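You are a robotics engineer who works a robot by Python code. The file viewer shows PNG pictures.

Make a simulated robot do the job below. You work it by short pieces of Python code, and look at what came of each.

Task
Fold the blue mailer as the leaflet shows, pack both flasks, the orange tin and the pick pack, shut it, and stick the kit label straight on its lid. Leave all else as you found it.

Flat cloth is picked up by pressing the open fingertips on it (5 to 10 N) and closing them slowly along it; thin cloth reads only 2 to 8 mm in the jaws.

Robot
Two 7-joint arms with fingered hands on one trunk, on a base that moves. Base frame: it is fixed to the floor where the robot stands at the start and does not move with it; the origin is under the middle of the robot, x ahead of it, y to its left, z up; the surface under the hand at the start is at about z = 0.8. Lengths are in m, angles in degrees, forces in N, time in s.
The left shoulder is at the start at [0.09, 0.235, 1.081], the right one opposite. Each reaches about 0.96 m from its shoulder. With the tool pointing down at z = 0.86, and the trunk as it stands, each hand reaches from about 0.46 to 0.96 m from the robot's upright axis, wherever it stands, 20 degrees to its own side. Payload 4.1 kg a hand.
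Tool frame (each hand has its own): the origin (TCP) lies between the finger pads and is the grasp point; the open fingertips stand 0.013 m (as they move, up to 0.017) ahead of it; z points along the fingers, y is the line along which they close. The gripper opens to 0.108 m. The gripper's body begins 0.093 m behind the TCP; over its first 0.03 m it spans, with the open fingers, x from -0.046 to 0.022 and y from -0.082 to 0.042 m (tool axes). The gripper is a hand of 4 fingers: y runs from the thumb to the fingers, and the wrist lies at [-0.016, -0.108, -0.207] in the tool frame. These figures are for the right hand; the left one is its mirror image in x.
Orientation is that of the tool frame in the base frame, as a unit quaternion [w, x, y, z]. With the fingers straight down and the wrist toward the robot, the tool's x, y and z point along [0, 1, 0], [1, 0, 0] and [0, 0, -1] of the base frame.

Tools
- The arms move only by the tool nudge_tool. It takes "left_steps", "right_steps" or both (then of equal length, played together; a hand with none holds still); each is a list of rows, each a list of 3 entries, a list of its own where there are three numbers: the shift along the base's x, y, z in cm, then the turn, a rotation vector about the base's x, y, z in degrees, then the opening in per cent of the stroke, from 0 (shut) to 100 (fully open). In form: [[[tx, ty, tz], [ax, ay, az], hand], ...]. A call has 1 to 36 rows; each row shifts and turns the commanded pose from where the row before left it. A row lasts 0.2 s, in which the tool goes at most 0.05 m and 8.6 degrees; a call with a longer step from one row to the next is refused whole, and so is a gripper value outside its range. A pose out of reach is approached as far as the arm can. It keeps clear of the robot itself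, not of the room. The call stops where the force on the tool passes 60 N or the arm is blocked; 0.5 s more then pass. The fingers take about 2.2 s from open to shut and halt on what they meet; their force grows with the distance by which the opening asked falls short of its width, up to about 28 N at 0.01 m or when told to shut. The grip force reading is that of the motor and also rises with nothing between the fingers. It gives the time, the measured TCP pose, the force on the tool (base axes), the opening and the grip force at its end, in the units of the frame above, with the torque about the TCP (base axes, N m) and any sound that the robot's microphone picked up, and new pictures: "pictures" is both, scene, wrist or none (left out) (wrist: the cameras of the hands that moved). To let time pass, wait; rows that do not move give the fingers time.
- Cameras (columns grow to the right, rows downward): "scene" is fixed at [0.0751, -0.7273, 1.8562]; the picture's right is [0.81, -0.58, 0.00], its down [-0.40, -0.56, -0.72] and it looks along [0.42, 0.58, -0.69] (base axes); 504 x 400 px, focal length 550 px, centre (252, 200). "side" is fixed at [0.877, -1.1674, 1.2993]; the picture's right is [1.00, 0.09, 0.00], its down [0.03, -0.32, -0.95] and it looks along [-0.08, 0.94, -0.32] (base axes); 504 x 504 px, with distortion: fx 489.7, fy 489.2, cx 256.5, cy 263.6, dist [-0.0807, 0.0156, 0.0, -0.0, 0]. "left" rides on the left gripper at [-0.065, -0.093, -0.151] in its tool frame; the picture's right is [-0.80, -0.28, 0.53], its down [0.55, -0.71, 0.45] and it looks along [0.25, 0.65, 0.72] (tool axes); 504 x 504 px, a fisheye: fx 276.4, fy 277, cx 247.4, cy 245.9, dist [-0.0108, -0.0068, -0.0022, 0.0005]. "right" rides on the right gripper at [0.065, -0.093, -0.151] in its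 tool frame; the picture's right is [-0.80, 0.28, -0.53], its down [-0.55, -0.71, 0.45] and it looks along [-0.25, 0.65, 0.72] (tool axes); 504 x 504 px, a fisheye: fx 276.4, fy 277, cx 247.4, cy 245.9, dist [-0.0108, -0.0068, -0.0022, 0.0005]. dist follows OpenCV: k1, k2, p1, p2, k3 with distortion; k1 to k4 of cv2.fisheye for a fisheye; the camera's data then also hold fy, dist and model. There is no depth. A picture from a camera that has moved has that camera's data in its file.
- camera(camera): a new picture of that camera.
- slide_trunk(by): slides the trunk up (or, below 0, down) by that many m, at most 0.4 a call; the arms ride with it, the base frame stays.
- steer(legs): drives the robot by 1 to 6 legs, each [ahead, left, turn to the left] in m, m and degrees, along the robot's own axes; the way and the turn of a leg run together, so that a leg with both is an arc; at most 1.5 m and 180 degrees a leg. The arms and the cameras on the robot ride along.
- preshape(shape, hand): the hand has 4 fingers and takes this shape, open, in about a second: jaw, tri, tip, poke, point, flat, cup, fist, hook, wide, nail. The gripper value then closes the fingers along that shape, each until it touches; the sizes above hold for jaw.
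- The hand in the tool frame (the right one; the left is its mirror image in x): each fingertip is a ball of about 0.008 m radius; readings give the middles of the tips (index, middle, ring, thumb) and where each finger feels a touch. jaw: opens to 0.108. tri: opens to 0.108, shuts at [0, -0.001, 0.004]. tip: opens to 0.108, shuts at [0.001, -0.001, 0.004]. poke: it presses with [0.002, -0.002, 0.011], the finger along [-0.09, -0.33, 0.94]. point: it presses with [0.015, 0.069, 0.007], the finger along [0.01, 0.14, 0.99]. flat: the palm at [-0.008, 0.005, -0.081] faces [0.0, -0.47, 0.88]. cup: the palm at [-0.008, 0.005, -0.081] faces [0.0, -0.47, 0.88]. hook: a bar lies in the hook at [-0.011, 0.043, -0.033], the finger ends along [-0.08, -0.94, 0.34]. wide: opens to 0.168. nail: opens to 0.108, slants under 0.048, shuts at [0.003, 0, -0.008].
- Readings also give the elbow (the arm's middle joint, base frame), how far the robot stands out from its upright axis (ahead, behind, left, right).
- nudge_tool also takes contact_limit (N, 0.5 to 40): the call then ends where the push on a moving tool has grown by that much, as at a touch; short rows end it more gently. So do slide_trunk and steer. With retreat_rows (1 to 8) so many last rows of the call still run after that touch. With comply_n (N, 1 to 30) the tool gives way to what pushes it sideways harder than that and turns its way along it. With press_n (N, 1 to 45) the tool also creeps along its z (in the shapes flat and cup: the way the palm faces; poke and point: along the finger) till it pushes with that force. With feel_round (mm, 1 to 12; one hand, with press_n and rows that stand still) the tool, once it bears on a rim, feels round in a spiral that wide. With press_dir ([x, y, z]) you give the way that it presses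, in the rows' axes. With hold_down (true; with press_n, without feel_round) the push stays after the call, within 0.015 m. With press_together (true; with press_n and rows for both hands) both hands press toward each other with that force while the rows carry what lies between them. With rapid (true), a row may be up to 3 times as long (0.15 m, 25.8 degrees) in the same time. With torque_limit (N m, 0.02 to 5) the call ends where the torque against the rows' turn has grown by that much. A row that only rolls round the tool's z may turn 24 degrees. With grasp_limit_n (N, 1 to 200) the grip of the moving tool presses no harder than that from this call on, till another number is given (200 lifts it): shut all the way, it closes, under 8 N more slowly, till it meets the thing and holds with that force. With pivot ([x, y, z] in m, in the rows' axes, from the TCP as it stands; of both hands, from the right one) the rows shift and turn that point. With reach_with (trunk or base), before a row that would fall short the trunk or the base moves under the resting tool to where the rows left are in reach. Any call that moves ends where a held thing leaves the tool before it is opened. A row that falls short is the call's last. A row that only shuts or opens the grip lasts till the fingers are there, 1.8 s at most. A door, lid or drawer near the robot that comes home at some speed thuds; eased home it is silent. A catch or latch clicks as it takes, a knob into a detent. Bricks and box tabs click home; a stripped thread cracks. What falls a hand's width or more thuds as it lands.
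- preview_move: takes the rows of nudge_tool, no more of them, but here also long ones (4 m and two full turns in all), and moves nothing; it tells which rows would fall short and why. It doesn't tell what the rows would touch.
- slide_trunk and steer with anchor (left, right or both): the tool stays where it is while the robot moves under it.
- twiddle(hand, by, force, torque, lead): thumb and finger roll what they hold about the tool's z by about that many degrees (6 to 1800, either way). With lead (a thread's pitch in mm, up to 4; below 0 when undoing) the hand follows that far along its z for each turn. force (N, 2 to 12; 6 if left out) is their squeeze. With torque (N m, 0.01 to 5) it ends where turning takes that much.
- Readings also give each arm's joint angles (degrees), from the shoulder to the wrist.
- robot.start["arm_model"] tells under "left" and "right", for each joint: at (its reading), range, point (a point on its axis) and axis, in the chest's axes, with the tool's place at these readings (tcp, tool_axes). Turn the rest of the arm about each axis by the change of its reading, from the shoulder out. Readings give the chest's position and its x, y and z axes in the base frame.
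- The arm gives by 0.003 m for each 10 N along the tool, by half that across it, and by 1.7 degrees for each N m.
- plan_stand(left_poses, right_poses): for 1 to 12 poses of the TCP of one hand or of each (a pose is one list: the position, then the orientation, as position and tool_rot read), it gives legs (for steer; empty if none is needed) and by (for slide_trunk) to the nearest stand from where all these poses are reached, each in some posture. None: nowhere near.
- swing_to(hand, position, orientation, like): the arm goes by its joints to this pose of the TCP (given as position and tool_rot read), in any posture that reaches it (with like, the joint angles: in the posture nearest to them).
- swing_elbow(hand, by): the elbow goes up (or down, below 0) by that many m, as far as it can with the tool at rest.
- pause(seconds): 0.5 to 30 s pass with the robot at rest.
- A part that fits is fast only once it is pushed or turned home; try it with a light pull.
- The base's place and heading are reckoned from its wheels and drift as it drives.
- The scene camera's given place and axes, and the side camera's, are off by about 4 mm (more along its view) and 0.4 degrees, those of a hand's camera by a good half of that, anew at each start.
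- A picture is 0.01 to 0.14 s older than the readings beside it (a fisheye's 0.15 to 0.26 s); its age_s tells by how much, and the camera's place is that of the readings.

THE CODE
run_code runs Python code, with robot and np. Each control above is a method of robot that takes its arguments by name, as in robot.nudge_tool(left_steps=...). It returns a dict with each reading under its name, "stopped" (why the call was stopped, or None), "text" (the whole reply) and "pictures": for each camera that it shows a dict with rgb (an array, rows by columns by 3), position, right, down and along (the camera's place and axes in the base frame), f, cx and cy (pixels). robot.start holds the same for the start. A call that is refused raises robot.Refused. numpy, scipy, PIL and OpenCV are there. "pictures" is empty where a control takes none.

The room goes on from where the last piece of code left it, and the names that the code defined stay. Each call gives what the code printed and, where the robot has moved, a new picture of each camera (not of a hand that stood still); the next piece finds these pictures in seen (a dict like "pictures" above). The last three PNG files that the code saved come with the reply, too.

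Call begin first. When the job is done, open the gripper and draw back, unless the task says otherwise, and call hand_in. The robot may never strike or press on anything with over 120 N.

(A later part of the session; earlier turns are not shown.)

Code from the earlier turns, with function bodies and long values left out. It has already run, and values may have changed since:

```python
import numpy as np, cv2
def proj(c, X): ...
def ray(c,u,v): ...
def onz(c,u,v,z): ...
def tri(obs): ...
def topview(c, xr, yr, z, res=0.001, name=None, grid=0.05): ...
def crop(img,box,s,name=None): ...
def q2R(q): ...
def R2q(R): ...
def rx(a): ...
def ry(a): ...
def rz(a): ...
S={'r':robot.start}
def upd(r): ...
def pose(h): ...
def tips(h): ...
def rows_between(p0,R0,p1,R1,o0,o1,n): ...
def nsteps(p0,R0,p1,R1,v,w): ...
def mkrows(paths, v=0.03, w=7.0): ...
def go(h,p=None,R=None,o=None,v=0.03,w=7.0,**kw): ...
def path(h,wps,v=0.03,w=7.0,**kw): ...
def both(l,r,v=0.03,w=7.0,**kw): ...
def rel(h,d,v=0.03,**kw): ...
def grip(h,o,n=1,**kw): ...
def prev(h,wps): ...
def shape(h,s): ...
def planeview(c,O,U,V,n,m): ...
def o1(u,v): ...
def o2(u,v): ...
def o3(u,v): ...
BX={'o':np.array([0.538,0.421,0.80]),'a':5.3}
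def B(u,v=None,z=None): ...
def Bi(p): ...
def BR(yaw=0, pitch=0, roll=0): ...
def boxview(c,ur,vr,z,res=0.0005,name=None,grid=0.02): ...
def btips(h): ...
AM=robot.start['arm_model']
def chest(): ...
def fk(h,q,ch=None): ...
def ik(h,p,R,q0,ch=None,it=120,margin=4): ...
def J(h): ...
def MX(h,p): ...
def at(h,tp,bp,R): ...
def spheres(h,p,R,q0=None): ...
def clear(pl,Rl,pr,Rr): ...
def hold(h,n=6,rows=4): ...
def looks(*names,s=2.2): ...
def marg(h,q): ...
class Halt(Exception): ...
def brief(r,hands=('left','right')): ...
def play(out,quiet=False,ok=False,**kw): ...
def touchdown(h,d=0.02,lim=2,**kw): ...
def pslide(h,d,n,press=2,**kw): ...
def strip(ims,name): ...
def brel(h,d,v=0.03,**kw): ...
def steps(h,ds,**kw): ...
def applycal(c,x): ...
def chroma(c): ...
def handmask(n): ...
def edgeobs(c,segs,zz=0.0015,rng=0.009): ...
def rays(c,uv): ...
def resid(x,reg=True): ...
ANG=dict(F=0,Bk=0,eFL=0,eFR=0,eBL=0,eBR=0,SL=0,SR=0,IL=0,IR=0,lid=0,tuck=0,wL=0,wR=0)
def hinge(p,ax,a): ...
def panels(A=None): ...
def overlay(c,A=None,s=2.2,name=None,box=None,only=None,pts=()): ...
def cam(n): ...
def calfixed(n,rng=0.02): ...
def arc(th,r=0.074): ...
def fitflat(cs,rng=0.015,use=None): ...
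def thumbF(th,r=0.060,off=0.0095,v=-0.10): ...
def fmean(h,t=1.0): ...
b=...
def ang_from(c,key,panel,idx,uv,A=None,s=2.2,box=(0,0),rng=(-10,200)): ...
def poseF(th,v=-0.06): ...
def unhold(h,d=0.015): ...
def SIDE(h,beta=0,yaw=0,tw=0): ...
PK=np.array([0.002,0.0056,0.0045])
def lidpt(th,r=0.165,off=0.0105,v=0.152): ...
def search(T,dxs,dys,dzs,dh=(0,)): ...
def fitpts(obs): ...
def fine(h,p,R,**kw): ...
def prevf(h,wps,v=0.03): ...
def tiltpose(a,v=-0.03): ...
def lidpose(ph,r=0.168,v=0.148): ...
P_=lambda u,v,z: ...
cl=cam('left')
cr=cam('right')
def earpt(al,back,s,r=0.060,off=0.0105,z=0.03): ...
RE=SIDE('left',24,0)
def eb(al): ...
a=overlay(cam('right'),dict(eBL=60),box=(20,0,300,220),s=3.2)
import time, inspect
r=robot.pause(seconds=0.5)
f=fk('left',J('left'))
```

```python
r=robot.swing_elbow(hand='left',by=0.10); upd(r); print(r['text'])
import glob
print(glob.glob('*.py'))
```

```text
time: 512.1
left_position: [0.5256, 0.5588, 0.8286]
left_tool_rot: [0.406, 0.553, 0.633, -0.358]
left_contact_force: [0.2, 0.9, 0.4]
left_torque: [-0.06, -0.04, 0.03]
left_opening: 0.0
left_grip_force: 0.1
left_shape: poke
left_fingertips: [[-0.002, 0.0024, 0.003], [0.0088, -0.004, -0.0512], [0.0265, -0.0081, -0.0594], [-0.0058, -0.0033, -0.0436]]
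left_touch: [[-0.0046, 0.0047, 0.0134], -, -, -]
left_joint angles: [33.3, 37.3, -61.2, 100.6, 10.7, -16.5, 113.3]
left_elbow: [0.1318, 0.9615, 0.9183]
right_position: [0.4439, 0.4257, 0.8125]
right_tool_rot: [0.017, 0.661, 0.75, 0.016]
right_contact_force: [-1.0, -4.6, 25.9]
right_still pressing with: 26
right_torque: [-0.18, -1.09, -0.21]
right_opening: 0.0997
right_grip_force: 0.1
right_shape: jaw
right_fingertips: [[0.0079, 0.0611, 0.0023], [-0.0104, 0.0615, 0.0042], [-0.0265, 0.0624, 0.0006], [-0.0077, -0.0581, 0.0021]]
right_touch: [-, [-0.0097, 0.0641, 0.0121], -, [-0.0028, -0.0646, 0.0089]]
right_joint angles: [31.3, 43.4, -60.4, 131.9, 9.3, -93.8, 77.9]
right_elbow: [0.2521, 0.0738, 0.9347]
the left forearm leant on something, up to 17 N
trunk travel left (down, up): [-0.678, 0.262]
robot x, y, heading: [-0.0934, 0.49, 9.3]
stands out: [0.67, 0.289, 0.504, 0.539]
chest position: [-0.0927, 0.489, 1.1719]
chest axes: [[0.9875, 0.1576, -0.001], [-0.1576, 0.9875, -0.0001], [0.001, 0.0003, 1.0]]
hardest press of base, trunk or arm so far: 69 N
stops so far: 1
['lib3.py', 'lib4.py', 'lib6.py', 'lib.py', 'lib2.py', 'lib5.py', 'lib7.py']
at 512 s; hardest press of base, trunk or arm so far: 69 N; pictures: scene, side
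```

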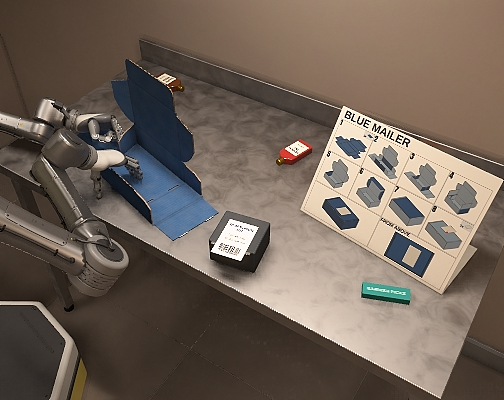

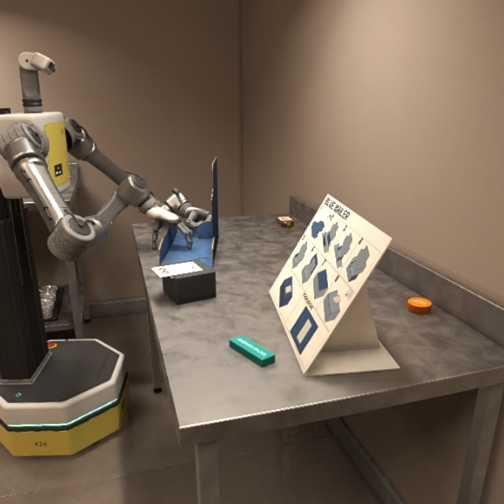

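```python
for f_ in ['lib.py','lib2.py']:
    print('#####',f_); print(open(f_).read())
r=robot.pause(seconds=0.5); upd(r); brief(r)
```

```text
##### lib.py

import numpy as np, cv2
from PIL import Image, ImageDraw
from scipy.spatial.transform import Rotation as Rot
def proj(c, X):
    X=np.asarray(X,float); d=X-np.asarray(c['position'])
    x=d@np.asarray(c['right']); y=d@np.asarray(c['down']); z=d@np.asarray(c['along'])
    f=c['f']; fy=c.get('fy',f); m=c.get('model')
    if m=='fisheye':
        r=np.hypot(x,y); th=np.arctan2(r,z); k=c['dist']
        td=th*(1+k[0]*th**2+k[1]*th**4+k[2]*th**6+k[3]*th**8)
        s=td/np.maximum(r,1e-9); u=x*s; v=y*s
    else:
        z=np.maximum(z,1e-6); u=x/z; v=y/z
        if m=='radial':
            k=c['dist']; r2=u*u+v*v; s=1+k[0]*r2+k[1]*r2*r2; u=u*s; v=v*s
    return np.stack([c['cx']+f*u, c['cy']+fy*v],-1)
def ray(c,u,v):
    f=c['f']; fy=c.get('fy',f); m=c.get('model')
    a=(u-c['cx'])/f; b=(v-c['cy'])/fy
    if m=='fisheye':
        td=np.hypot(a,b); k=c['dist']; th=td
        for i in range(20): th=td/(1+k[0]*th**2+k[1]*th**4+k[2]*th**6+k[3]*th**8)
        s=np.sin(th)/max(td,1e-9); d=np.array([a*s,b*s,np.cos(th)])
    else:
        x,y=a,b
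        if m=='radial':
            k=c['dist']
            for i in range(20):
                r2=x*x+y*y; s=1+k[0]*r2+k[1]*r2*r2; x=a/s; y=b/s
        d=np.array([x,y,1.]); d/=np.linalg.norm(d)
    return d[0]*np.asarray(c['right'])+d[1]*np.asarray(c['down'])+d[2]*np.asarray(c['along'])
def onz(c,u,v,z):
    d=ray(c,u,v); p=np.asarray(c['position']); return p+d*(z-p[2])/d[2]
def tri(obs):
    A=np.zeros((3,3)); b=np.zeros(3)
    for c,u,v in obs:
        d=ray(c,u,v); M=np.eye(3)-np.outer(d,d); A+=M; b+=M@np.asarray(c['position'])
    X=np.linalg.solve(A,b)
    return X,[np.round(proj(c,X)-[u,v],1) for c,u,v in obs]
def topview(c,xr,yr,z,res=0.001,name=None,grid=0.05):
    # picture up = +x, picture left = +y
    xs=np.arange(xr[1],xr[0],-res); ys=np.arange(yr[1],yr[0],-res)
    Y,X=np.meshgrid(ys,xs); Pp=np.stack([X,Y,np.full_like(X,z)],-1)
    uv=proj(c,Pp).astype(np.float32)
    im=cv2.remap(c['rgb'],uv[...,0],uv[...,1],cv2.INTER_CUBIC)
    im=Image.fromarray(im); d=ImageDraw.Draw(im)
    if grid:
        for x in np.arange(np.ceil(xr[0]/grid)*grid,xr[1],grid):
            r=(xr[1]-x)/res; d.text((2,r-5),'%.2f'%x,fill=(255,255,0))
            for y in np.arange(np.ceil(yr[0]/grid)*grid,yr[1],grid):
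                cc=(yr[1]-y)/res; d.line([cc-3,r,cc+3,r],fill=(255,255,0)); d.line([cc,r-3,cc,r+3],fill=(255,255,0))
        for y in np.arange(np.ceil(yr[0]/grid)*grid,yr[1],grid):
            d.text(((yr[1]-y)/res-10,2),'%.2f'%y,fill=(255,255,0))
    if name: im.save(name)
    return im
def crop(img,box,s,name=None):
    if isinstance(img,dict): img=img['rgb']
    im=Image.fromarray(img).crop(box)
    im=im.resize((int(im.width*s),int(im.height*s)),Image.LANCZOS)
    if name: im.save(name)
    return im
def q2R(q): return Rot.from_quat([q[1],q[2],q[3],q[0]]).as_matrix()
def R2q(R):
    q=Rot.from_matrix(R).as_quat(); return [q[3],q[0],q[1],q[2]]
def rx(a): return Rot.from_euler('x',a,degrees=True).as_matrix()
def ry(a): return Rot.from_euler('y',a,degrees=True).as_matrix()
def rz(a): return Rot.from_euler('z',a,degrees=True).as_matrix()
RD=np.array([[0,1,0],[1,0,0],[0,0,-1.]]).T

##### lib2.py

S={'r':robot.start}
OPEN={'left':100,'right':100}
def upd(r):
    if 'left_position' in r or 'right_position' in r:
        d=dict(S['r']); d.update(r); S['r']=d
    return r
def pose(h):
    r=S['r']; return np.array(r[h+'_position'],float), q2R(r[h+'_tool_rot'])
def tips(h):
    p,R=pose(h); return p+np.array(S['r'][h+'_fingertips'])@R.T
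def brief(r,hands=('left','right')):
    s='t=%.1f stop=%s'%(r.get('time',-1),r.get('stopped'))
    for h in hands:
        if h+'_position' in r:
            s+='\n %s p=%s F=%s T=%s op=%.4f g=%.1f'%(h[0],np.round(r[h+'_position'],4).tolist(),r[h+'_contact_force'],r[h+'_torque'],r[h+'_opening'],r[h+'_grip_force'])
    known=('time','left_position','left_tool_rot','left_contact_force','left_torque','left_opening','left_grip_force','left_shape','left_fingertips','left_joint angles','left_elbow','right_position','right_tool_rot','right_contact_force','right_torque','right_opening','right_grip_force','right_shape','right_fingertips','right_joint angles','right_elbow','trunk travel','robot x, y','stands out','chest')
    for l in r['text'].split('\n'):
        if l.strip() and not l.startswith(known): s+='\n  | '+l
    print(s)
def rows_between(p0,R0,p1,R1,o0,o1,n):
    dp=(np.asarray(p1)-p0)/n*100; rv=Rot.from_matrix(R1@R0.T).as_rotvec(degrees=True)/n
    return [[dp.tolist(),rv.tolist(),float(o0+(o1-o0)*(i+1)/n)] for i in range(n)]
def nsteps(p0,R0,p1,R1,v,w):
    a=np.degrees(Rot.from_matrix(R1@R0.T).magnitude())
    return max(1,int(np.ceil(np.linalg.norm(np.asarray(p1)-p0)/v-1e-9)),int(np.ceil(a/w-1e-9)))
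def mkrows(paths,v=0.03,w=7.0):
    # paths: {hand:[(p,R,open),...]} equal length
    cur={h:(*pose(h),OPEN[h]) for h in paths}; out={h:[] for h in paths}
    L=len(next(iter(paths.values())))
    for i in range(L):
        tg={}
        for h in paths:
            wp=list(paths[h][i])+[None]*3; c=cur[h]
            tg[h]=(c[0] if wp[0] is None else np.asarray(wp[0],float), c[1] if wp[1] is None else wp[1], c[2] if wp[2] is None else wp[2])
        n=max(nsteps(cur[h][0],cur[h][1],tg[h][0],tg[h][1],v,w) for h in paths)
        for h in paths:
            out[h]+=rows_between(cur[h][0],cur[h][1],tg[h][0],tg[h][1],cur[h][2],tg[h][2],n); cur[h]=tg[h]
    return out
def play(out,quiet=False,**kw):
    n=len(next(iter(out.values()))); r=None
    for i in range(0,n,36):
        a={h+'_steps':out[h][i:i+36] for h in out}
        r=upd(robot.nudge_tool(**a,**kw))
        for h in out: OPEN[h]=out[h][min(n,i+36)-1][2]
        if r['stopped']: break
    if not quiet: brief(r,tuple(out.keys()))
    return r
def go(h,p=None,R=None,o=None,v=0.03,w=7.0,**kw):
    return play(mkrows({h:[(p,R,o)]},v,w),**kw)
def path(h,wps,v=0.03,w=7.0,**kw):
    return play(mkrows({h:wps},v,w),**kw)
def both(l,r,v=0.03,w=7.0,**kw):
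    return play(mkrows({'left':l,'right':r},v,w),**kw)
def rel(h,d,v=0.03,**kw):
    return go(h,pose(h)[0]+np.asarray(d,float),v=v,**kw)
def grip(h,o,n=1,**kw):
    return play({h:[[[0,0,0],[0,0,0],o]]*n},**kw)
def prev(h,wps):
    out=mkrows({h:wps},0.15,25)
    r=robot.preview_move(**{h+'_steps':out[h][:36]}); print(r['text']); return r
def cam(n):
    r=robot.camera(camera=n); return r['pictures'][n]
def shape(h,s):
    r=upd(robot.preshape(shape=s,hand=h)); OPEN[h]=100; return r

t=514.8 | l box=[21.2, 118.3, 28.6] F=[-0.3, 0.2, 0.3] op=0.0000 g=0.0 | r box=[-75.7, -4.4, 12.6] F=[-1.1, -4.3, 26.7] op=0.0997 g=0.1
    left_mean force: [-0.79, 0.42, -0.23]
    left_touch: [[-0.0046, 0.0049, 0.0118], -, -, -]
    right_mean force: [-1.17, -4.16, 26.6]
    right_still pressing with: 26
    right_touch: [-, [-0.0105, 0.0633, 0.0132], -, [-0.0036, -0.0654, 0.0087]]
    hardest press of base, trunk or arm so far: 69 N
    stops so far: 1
at 515 s; hardest press of base, trunk or arm so far: 69 N; pictures: scene, side
```

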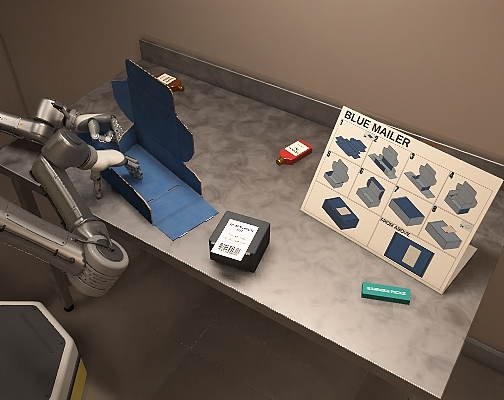

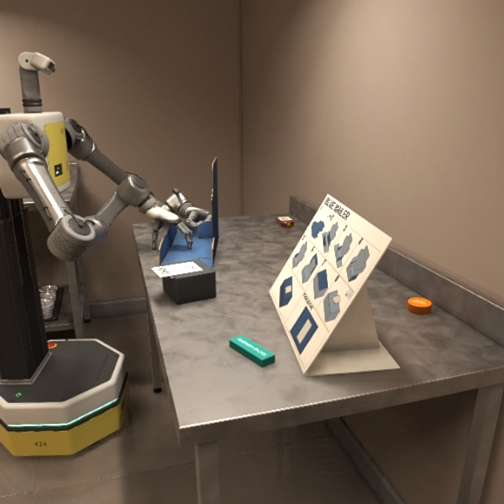

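```python
cl=cam('left'); cr=cam('right')
overlay(cl,dict(eBL=100),name='a.png'); overlay(cr,dict(eBL=100),name='b.png')
print(btips('left'))
print(AM['left']['range'])
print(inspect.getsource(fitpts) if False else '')
```

```text
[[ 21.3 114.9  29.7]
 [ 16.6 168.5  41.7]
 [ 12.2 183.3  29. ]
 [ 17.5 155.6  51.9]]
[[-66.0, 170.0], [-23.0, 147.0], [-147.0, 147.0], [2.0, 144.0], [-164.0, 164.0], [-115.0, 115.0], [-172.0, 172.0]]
at 517 s; hardest press of base, trunk or arm so far: 69 N; pictures: a.png, b.png
```

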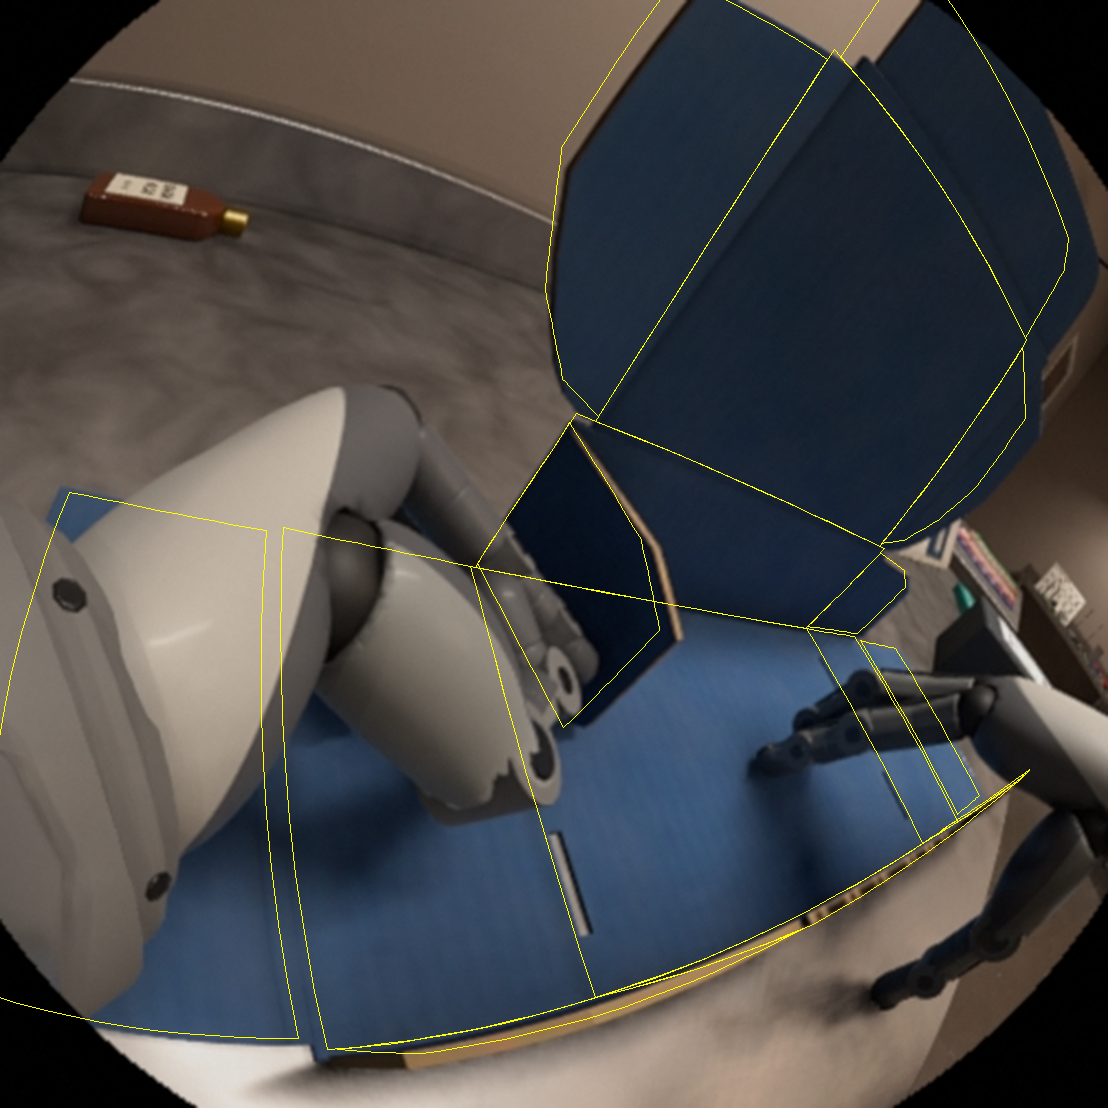

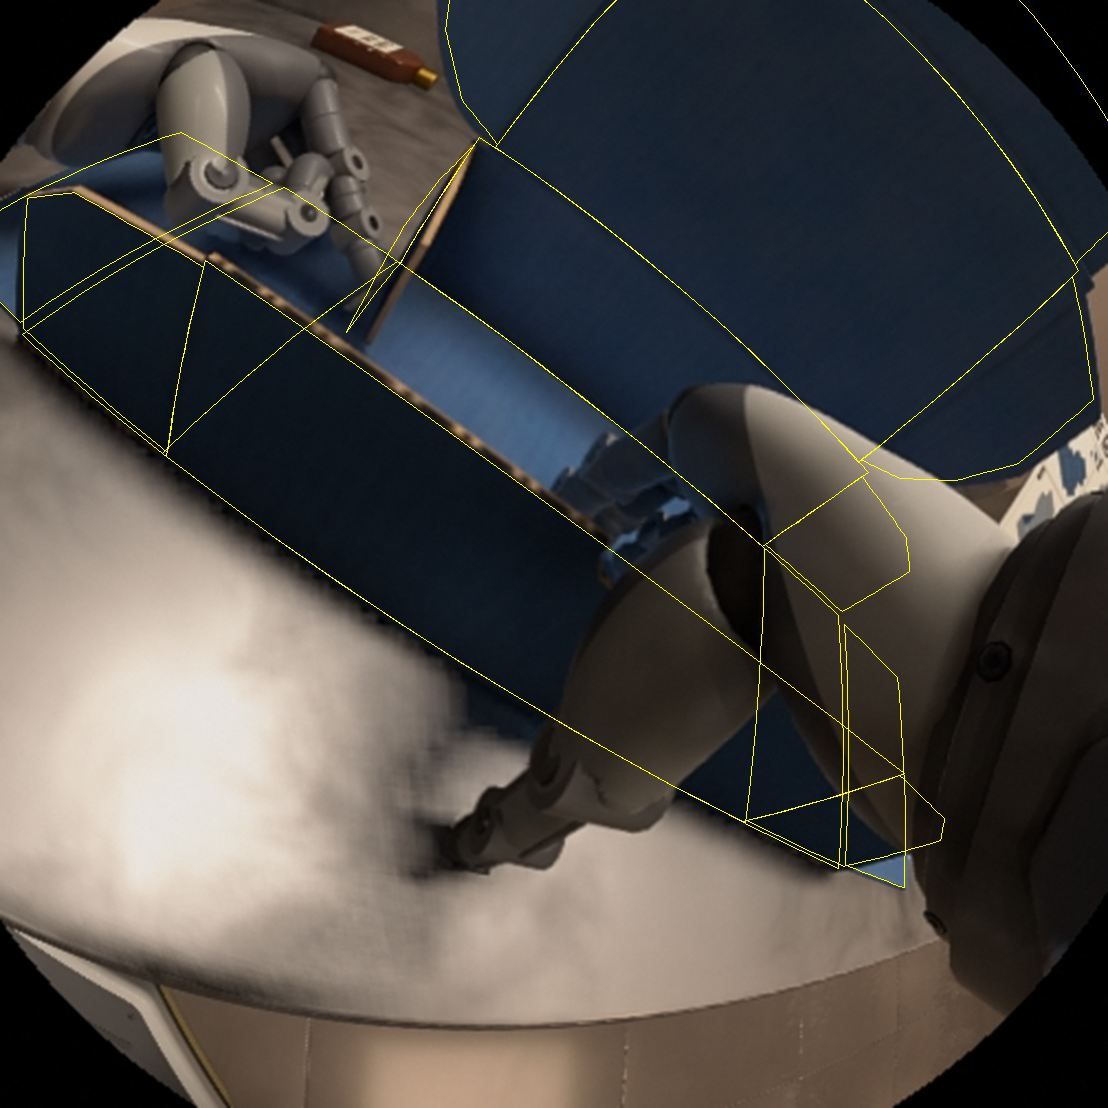

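```python
TE0=np.array([0.35,0.33]); TEN=np.array([np.cos(np.radians(21.8)),np.sin(np.radians(21.8))])
def armclr(h,q=None,ch=None):
    pts=fk(h,J(h) if q is None else q,ch)[2]
    P_=np.vstack([np.linspace(pts[2],pts[3],6),np.linspace(pts[3],pts[5],12)])
    d=(P_[:,:2]-TE0)@TEN; dz=P_[:,2]-0.8
    dist=np.where(d>0,dz,np.where(dz>0,np.hypot(d,dz),-d))
    return dist.min()-0.055
_brief0=brief
def brief(r,hands=('left','right')):
    _brief0(r,hands)
    cs={h:armclr(h) for h in ('left','right')}
    if min(cs.values())<0.05: print('    ARM CLEARANCE',{h:round(c,3) for h,c in cs.items()})
print(armclr('left'),armclr('right'))
for al in (105,112,119,126):
    go('left',*eb(al)[:2],v=0.004); print(al,btips('left')[0],S['r']['left_elbow'],round(armclr('left'),3))
    if armclr('left')<0.015: break
cl=cam('left'); cr=cam('right')
overlay(cl,dict(eBL=125),name='a.png',only=['eBL','Bk','base']); overlay(cr,dict(eBL=125),name='b.png',only=['eBL','Bk','base'])
```

```text
0.04802173125841918 0.14331964609528658
t=519.7 | l box=[16.5, 123.7, 30.2] F=[0.9, -0.3, 0.1] op=0.0000 g=0.1
    left_touch: [[-0.0059, 0.0045, 0.0118], -, -, -]
    right_still pressing with: 26
    right_touch: [-, [-0.0096, 0.0638, 0.012], -, [-0.0041, -0.0654, 0.0091]]
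    hardest press of base, trunk or arm so far: 69 N
    stops so far: 1
    ARM CLEARANCE {'left': np.float64(0.047), 'right': np.float64(0.144)}
105 [ 16.3 120.2  32. ] [0.1314, 0.963, 0.9209] 0.047
t=520.9 | l box=[17.5, 116.5, 29.4] F=[-0.6, -0.5, 0.1] op=0.0000 g=0.0
    left_touch: [[-0.0055, 0.0025, 0.0116], -, -, -]
    right_still pressing with: 26
    right_touch: [-, [-0.0102, 0.0638, 0.0125], -, [-0.0044, -0.0646, 0.0093]]
    hardest press of base, trunk or arm so far: 69 N
    stops so far: 1
    ARM CLEARANCE {'left': np.float64(0.047), 'right': np.float64(0.143)}
112 [ 16.1 113.   30.7] [0.1349, 0.9579, 0.9223] 0.047
t=522.2 | l box=[19.3, 108.1, 27.5] F=[-0.5, -0.4, -0.5] op=0.0000 g=0.2
    left_touch: [[-0.0049, 0.0042, 0.0119], -, -, -]
    right_still pressing with: 26
    right_touch: [-, [-0.0105, 0.064, 0.0119], -, [-0.004, -0.065, 0.0088]]
    hardest press of base, trunk or arm so far: 69 N
    stops so far: 1
    ARM CLEARANCE {'left': np.float64(0.048), 'right': np.float64(0.143)}
119 [ 19.9 104.4  28.2] [0.1377, 0.9512, 0.9145] 0.048
t=523.4 | l box=[22.7, 101.8, 32.6] F=[-1.0, 1.8, 0.2] op=0.0000 g=0.0
    left_touch: [[-0.0041, 0.0045, 0.0126], -, -, -]
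    right_still pressing with: 26
    right_touch: [-, [-0.0095, 0.0641, 0.0119], -, [-0.0038, -0.0652, 0.009]]
    hardest press of base, trunk or arm so far: 69 N
    stops so far: 1
126 [25.3 97.2 32.5] [0.1439, 0.944, 0.9139] 0.051
at 524 s; hardest press of base, trunk or arm so far: 69 N; pictures: scene, left, side, a.png, b.png
```

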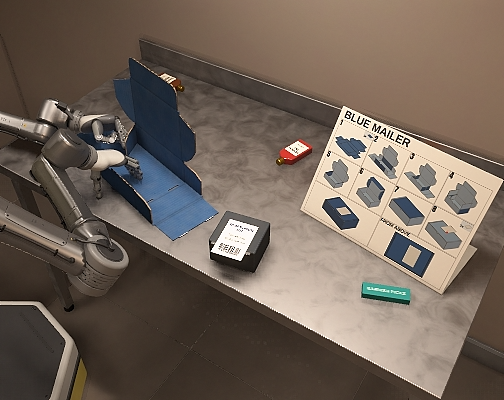

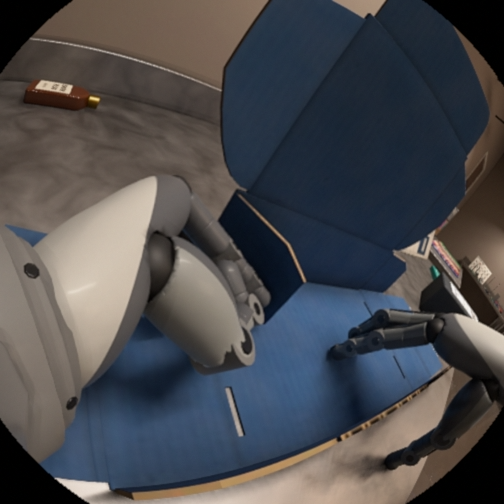

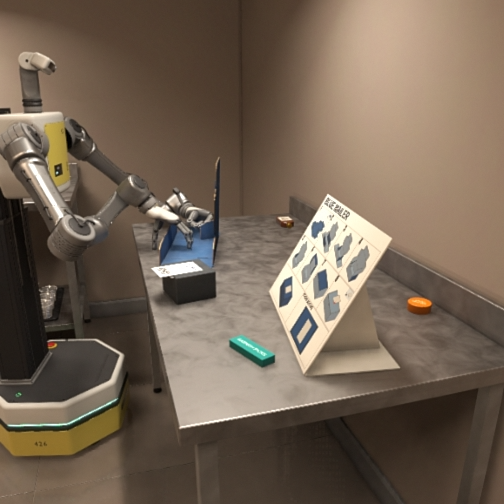

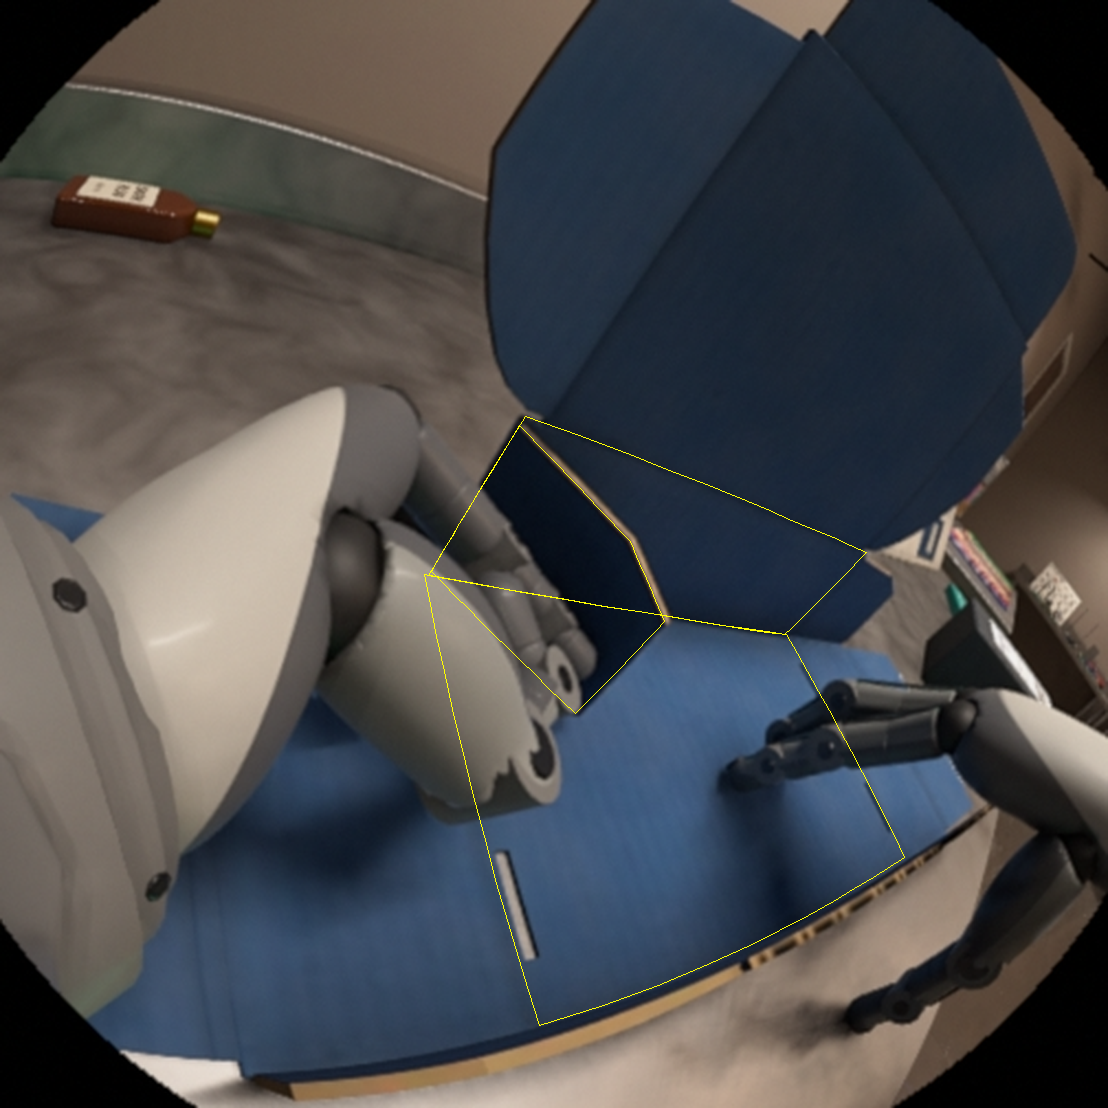

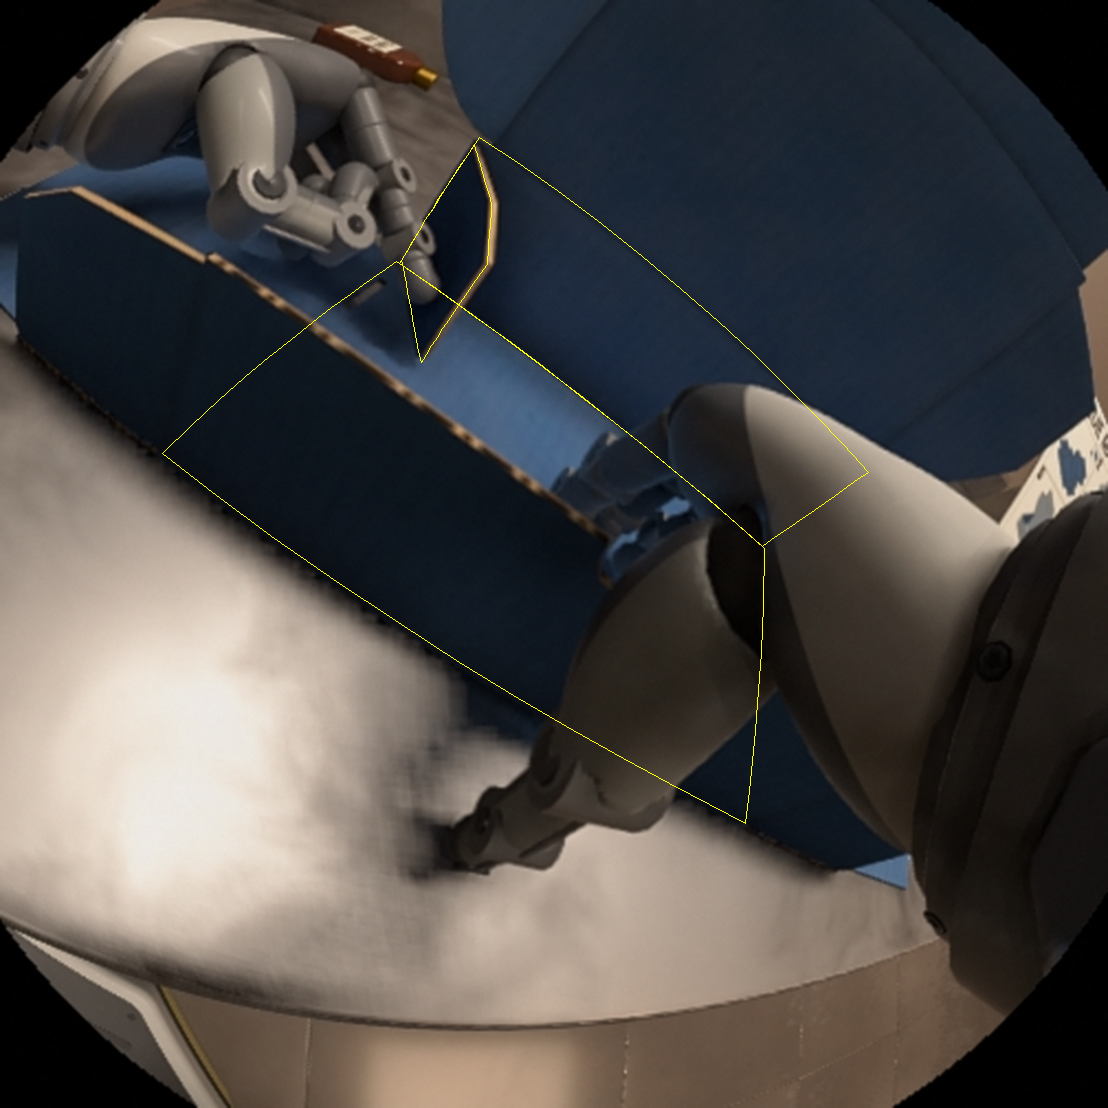

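```python
path('left',[eb(112),eb(98),eb(85),(eb(85)[0]+rz(BX['a'])@[0,0.02,0.005],RE,None)],v=0.01)
print(btips('left')[0],S['r']['left_elbow'],round(armclr('left'),3))
cl=cam('left'); cr=cam('right')
overlay(cl,dict(eBL=90),name='a.png',only=['eBL','Bk','base']); overlay(cr,dict(eBL=90),name='b.png',only=['eBL','Bk','base'])
```

```text
t=528.0 | l box=[19.2, 162.2, 37.4] F=[-0.4, 0.8, -0.6] op=0.0000 g=0.0
    right_still pressing with: 26
    right_touch: [-, [-0.01, 0.064, 0.0112], -, [-0.004, -0.0647, 0.0091]]
    hardest press of base, trunk or arm so far: 69 N
    stops so far: 1
[ 19.7 157.9  38.7] [0.1224, 0.9912, 0.9411] 0.054
at 528 s; hardest press of base, trunk or arm so far: 69 N; pictures: scene, left, side, a.png, b.png
```

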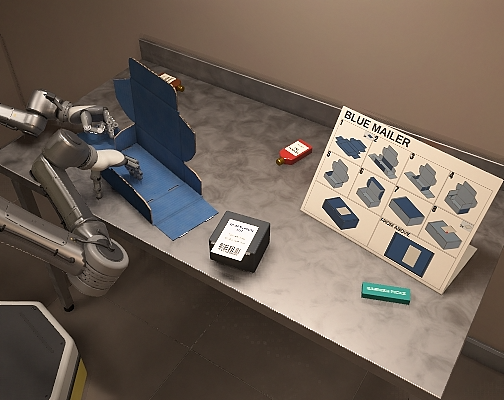

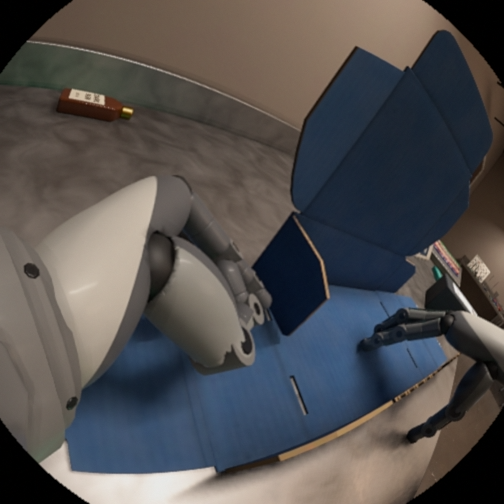

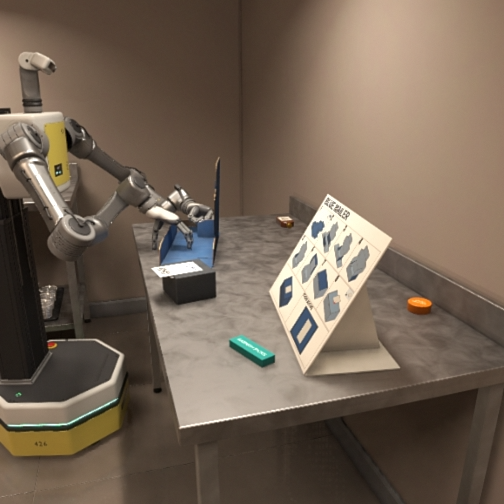

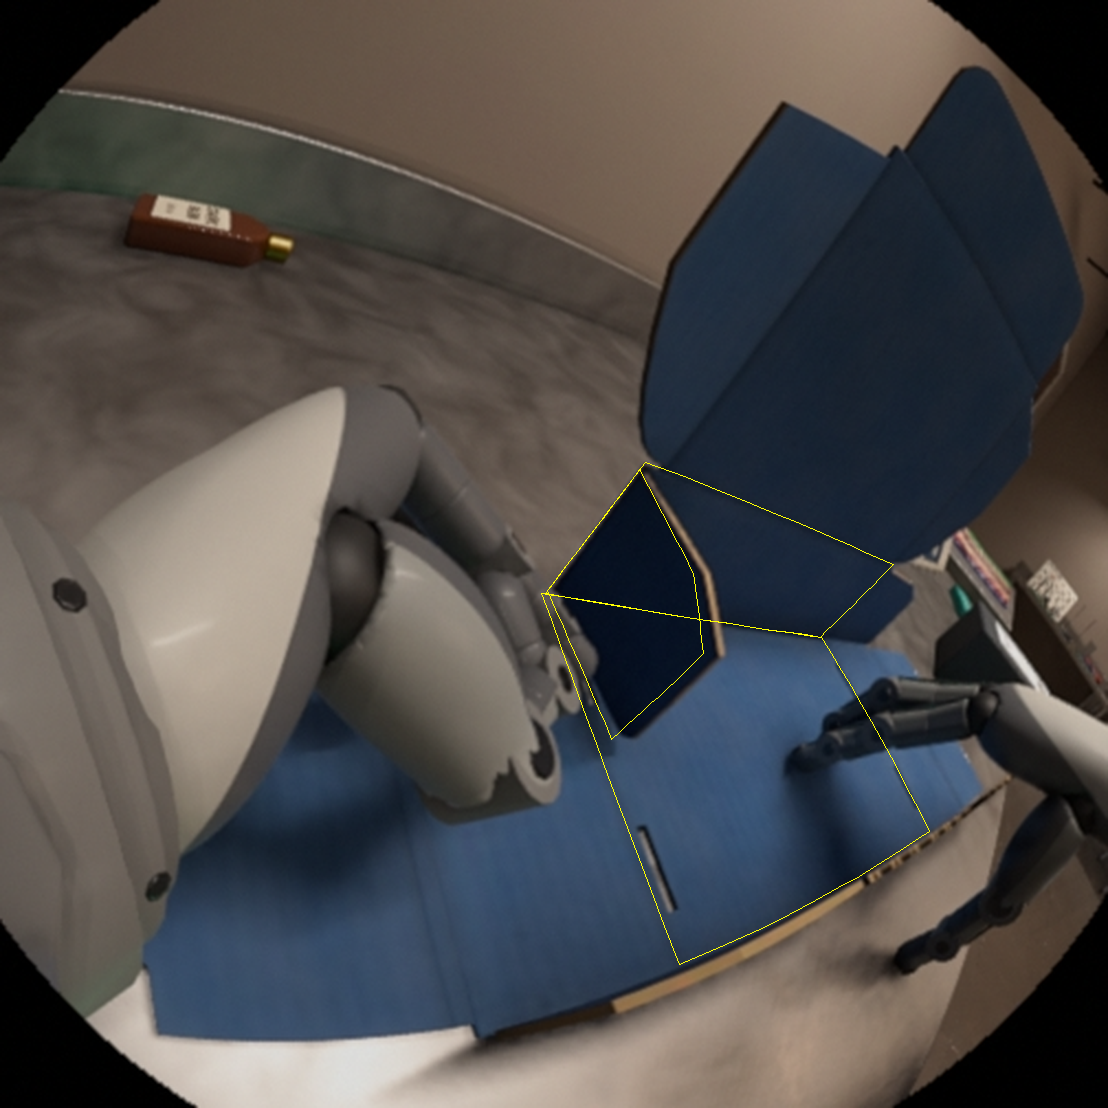

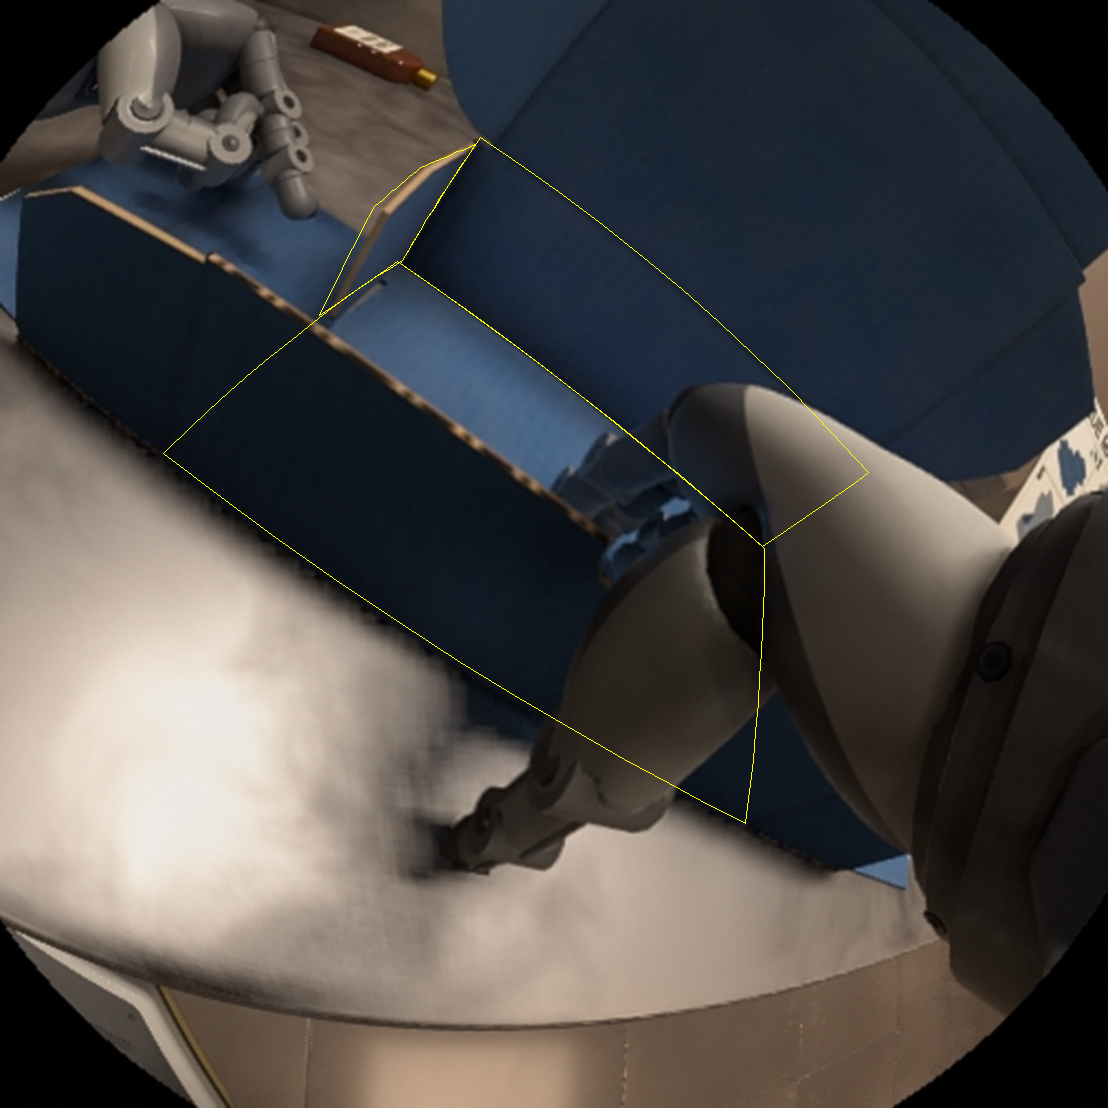

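```python
ANG['eBL']=95
def ef(al,h='left',z=0.042,r=0.060,dz=0):
    s=1 if h=='left' else -1
    R=BR(-s*(10+max(al,0)*0.42),22,0)
    return (at(h,PK,earpt(al,0,s,r=r,z=z+dz),R),R,None)
pr,Rr=pose('right')
for al in (-12,0,30,60,90,120):
    p,R,_=ef(al); clear(p,R,pr,Rr); q,e=ik('left',p,R,J('left')); print(al,np.round(Bi(p)*1000),round(armclr('left',q),3),marg('left',q))
p0,R0=pose('left')
up=(p0+rz(BX['a'])@[0,0.03,0.10],R0,None)
prevf('left',[up,ef(-14,dz=0.09),ef(-14)]+[ef(a) for a in (0,30,60,90,120)],v=0.045)
```

```text
gap 0.064 (np.int64(4), np.int64(4)) ik err 0.0000 0.0000 [ 43.  40. -85. 133. -15. -89.  89.] [ 31.  43. -60. 131.  10. -93.  78.]
-12 [-111.  182.   44.] 0.104 10.90018910809141
gap 0.058 (np.int64(4), np.int64(4)) ik err 0.0000 0.0000 [ 44.  41. -84. 132. -14. -87.  89.] [ 31.  43. -60. 131.  10. -93.  78.]
0 [-98. 186.  44.] 0.111 12.073666506952407
gap 0.072 (np.int64(4), np.int64(4)) ik err 0.0000 0.0000 [ 48.  48. -84. 128.  -9. -66.  86.] [ 31.  43. -60. 131.  10. -93.  78.]
30 [-66. 184.  44.] 0.14 16.02300903400898
gap 0.081 (np.int64(4), np.int64(4)) ik err 0.0000 0.0000 [ 54.  50. -87. 121.  -6. -47.  84.] [ 31.  43. -60. 131.  10. -93.  78.]
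60 [-39. 167.  44.] 0.14 22.58555700506794
gap 0.085 (np.int64(4), np.int64(4)) ik err 0.0000 0.0000 [ 61.  50. -92. 114.  -4. -30.  82.] [ 31.  43. -60. 131.  10. -93.  78.]
90 [-25. 139.  44.] 0.14 29.824336606650277
gap 0.069 (np.int64(6), np.int64(3)) ik err 0.0000 0.0000 [ 67.  47. -97. 108.  -4. -16.  81.] [ 31.  43. -60. 131.  10. -93.  78.]
120 [-26. 109.  44.] 0.14 36.36961979542312
24 every row is in reach
at 530 s; hardest press of base, trunk or arm so far: 69 N; pictures: scene, side
```

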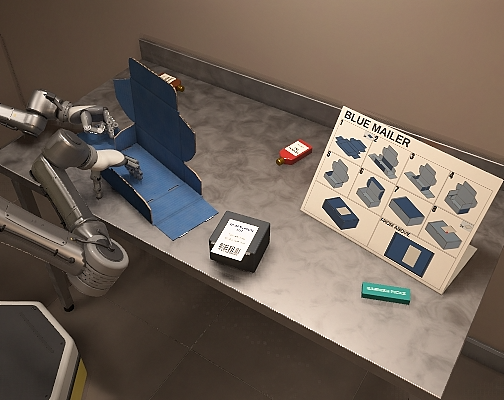

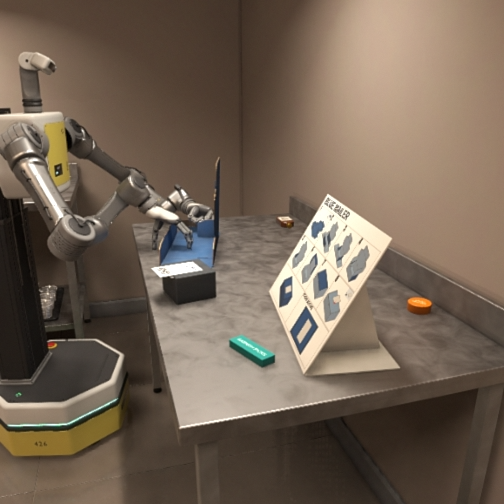

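```python
up=(p0+rz(BX['a'])@[-0.015,0.03,0.10],R0,None)
path('left',[up,ef(-18,dz=0.09)],v=0.03)
print(S['r']['left_elbow'],J('left'))
path('left',[ef(-18,dz=0.04),ef(-18)],v=0.015)
print(btips('left'))
cl=cam('left'); cr=cam('right')
overlay(cl,name='a.png',only=['eFL','F','base']); overlay(cr,name='b.png',only=['eFL','F','base'])
```

```text
t=535.6 | l box=[-115.5, 179.9, 131.9] F=[-0.5, 0.6, -0.6] op=0.0000 g=0.1
    right_still pressing with: 26
    right_touch: [-, [-0.0093, 0.0641, 0.0123], -, [-0.004, -0.0642, 0.0093]]
    hardest press of base, trunk or arm so far: 69 N
    stops so far: 1
[0.2144, 0.9589, 1.0097] [  52.8   40.2  -81.9  143.9   -4.1 -100.9   89.4]
t=537.6 | l box=[-114.9, 180.2, 45.5] F=[-0.6, -0.1, -0.2] op=0.0000 g=0.1
    right_still pressing with: 26
    right_touch: [-, [-0.0101, 0.0642, 0.0126], -, [-0.0045, -0.0648, 0.0089]]
    hardest press of base, trunk or arm so far: 69 N
    stops so far: 1
[[-113.8  177.    42.5]
 [-135.6  192.5   91.7]
 [-139.2  211.1   98. ]
 [-134.8  177.6   84.8]]
at 538 s; hardest press of base, trunk or arm so far: 69 N; pictures: scene, left, side, a.png, b.png
```

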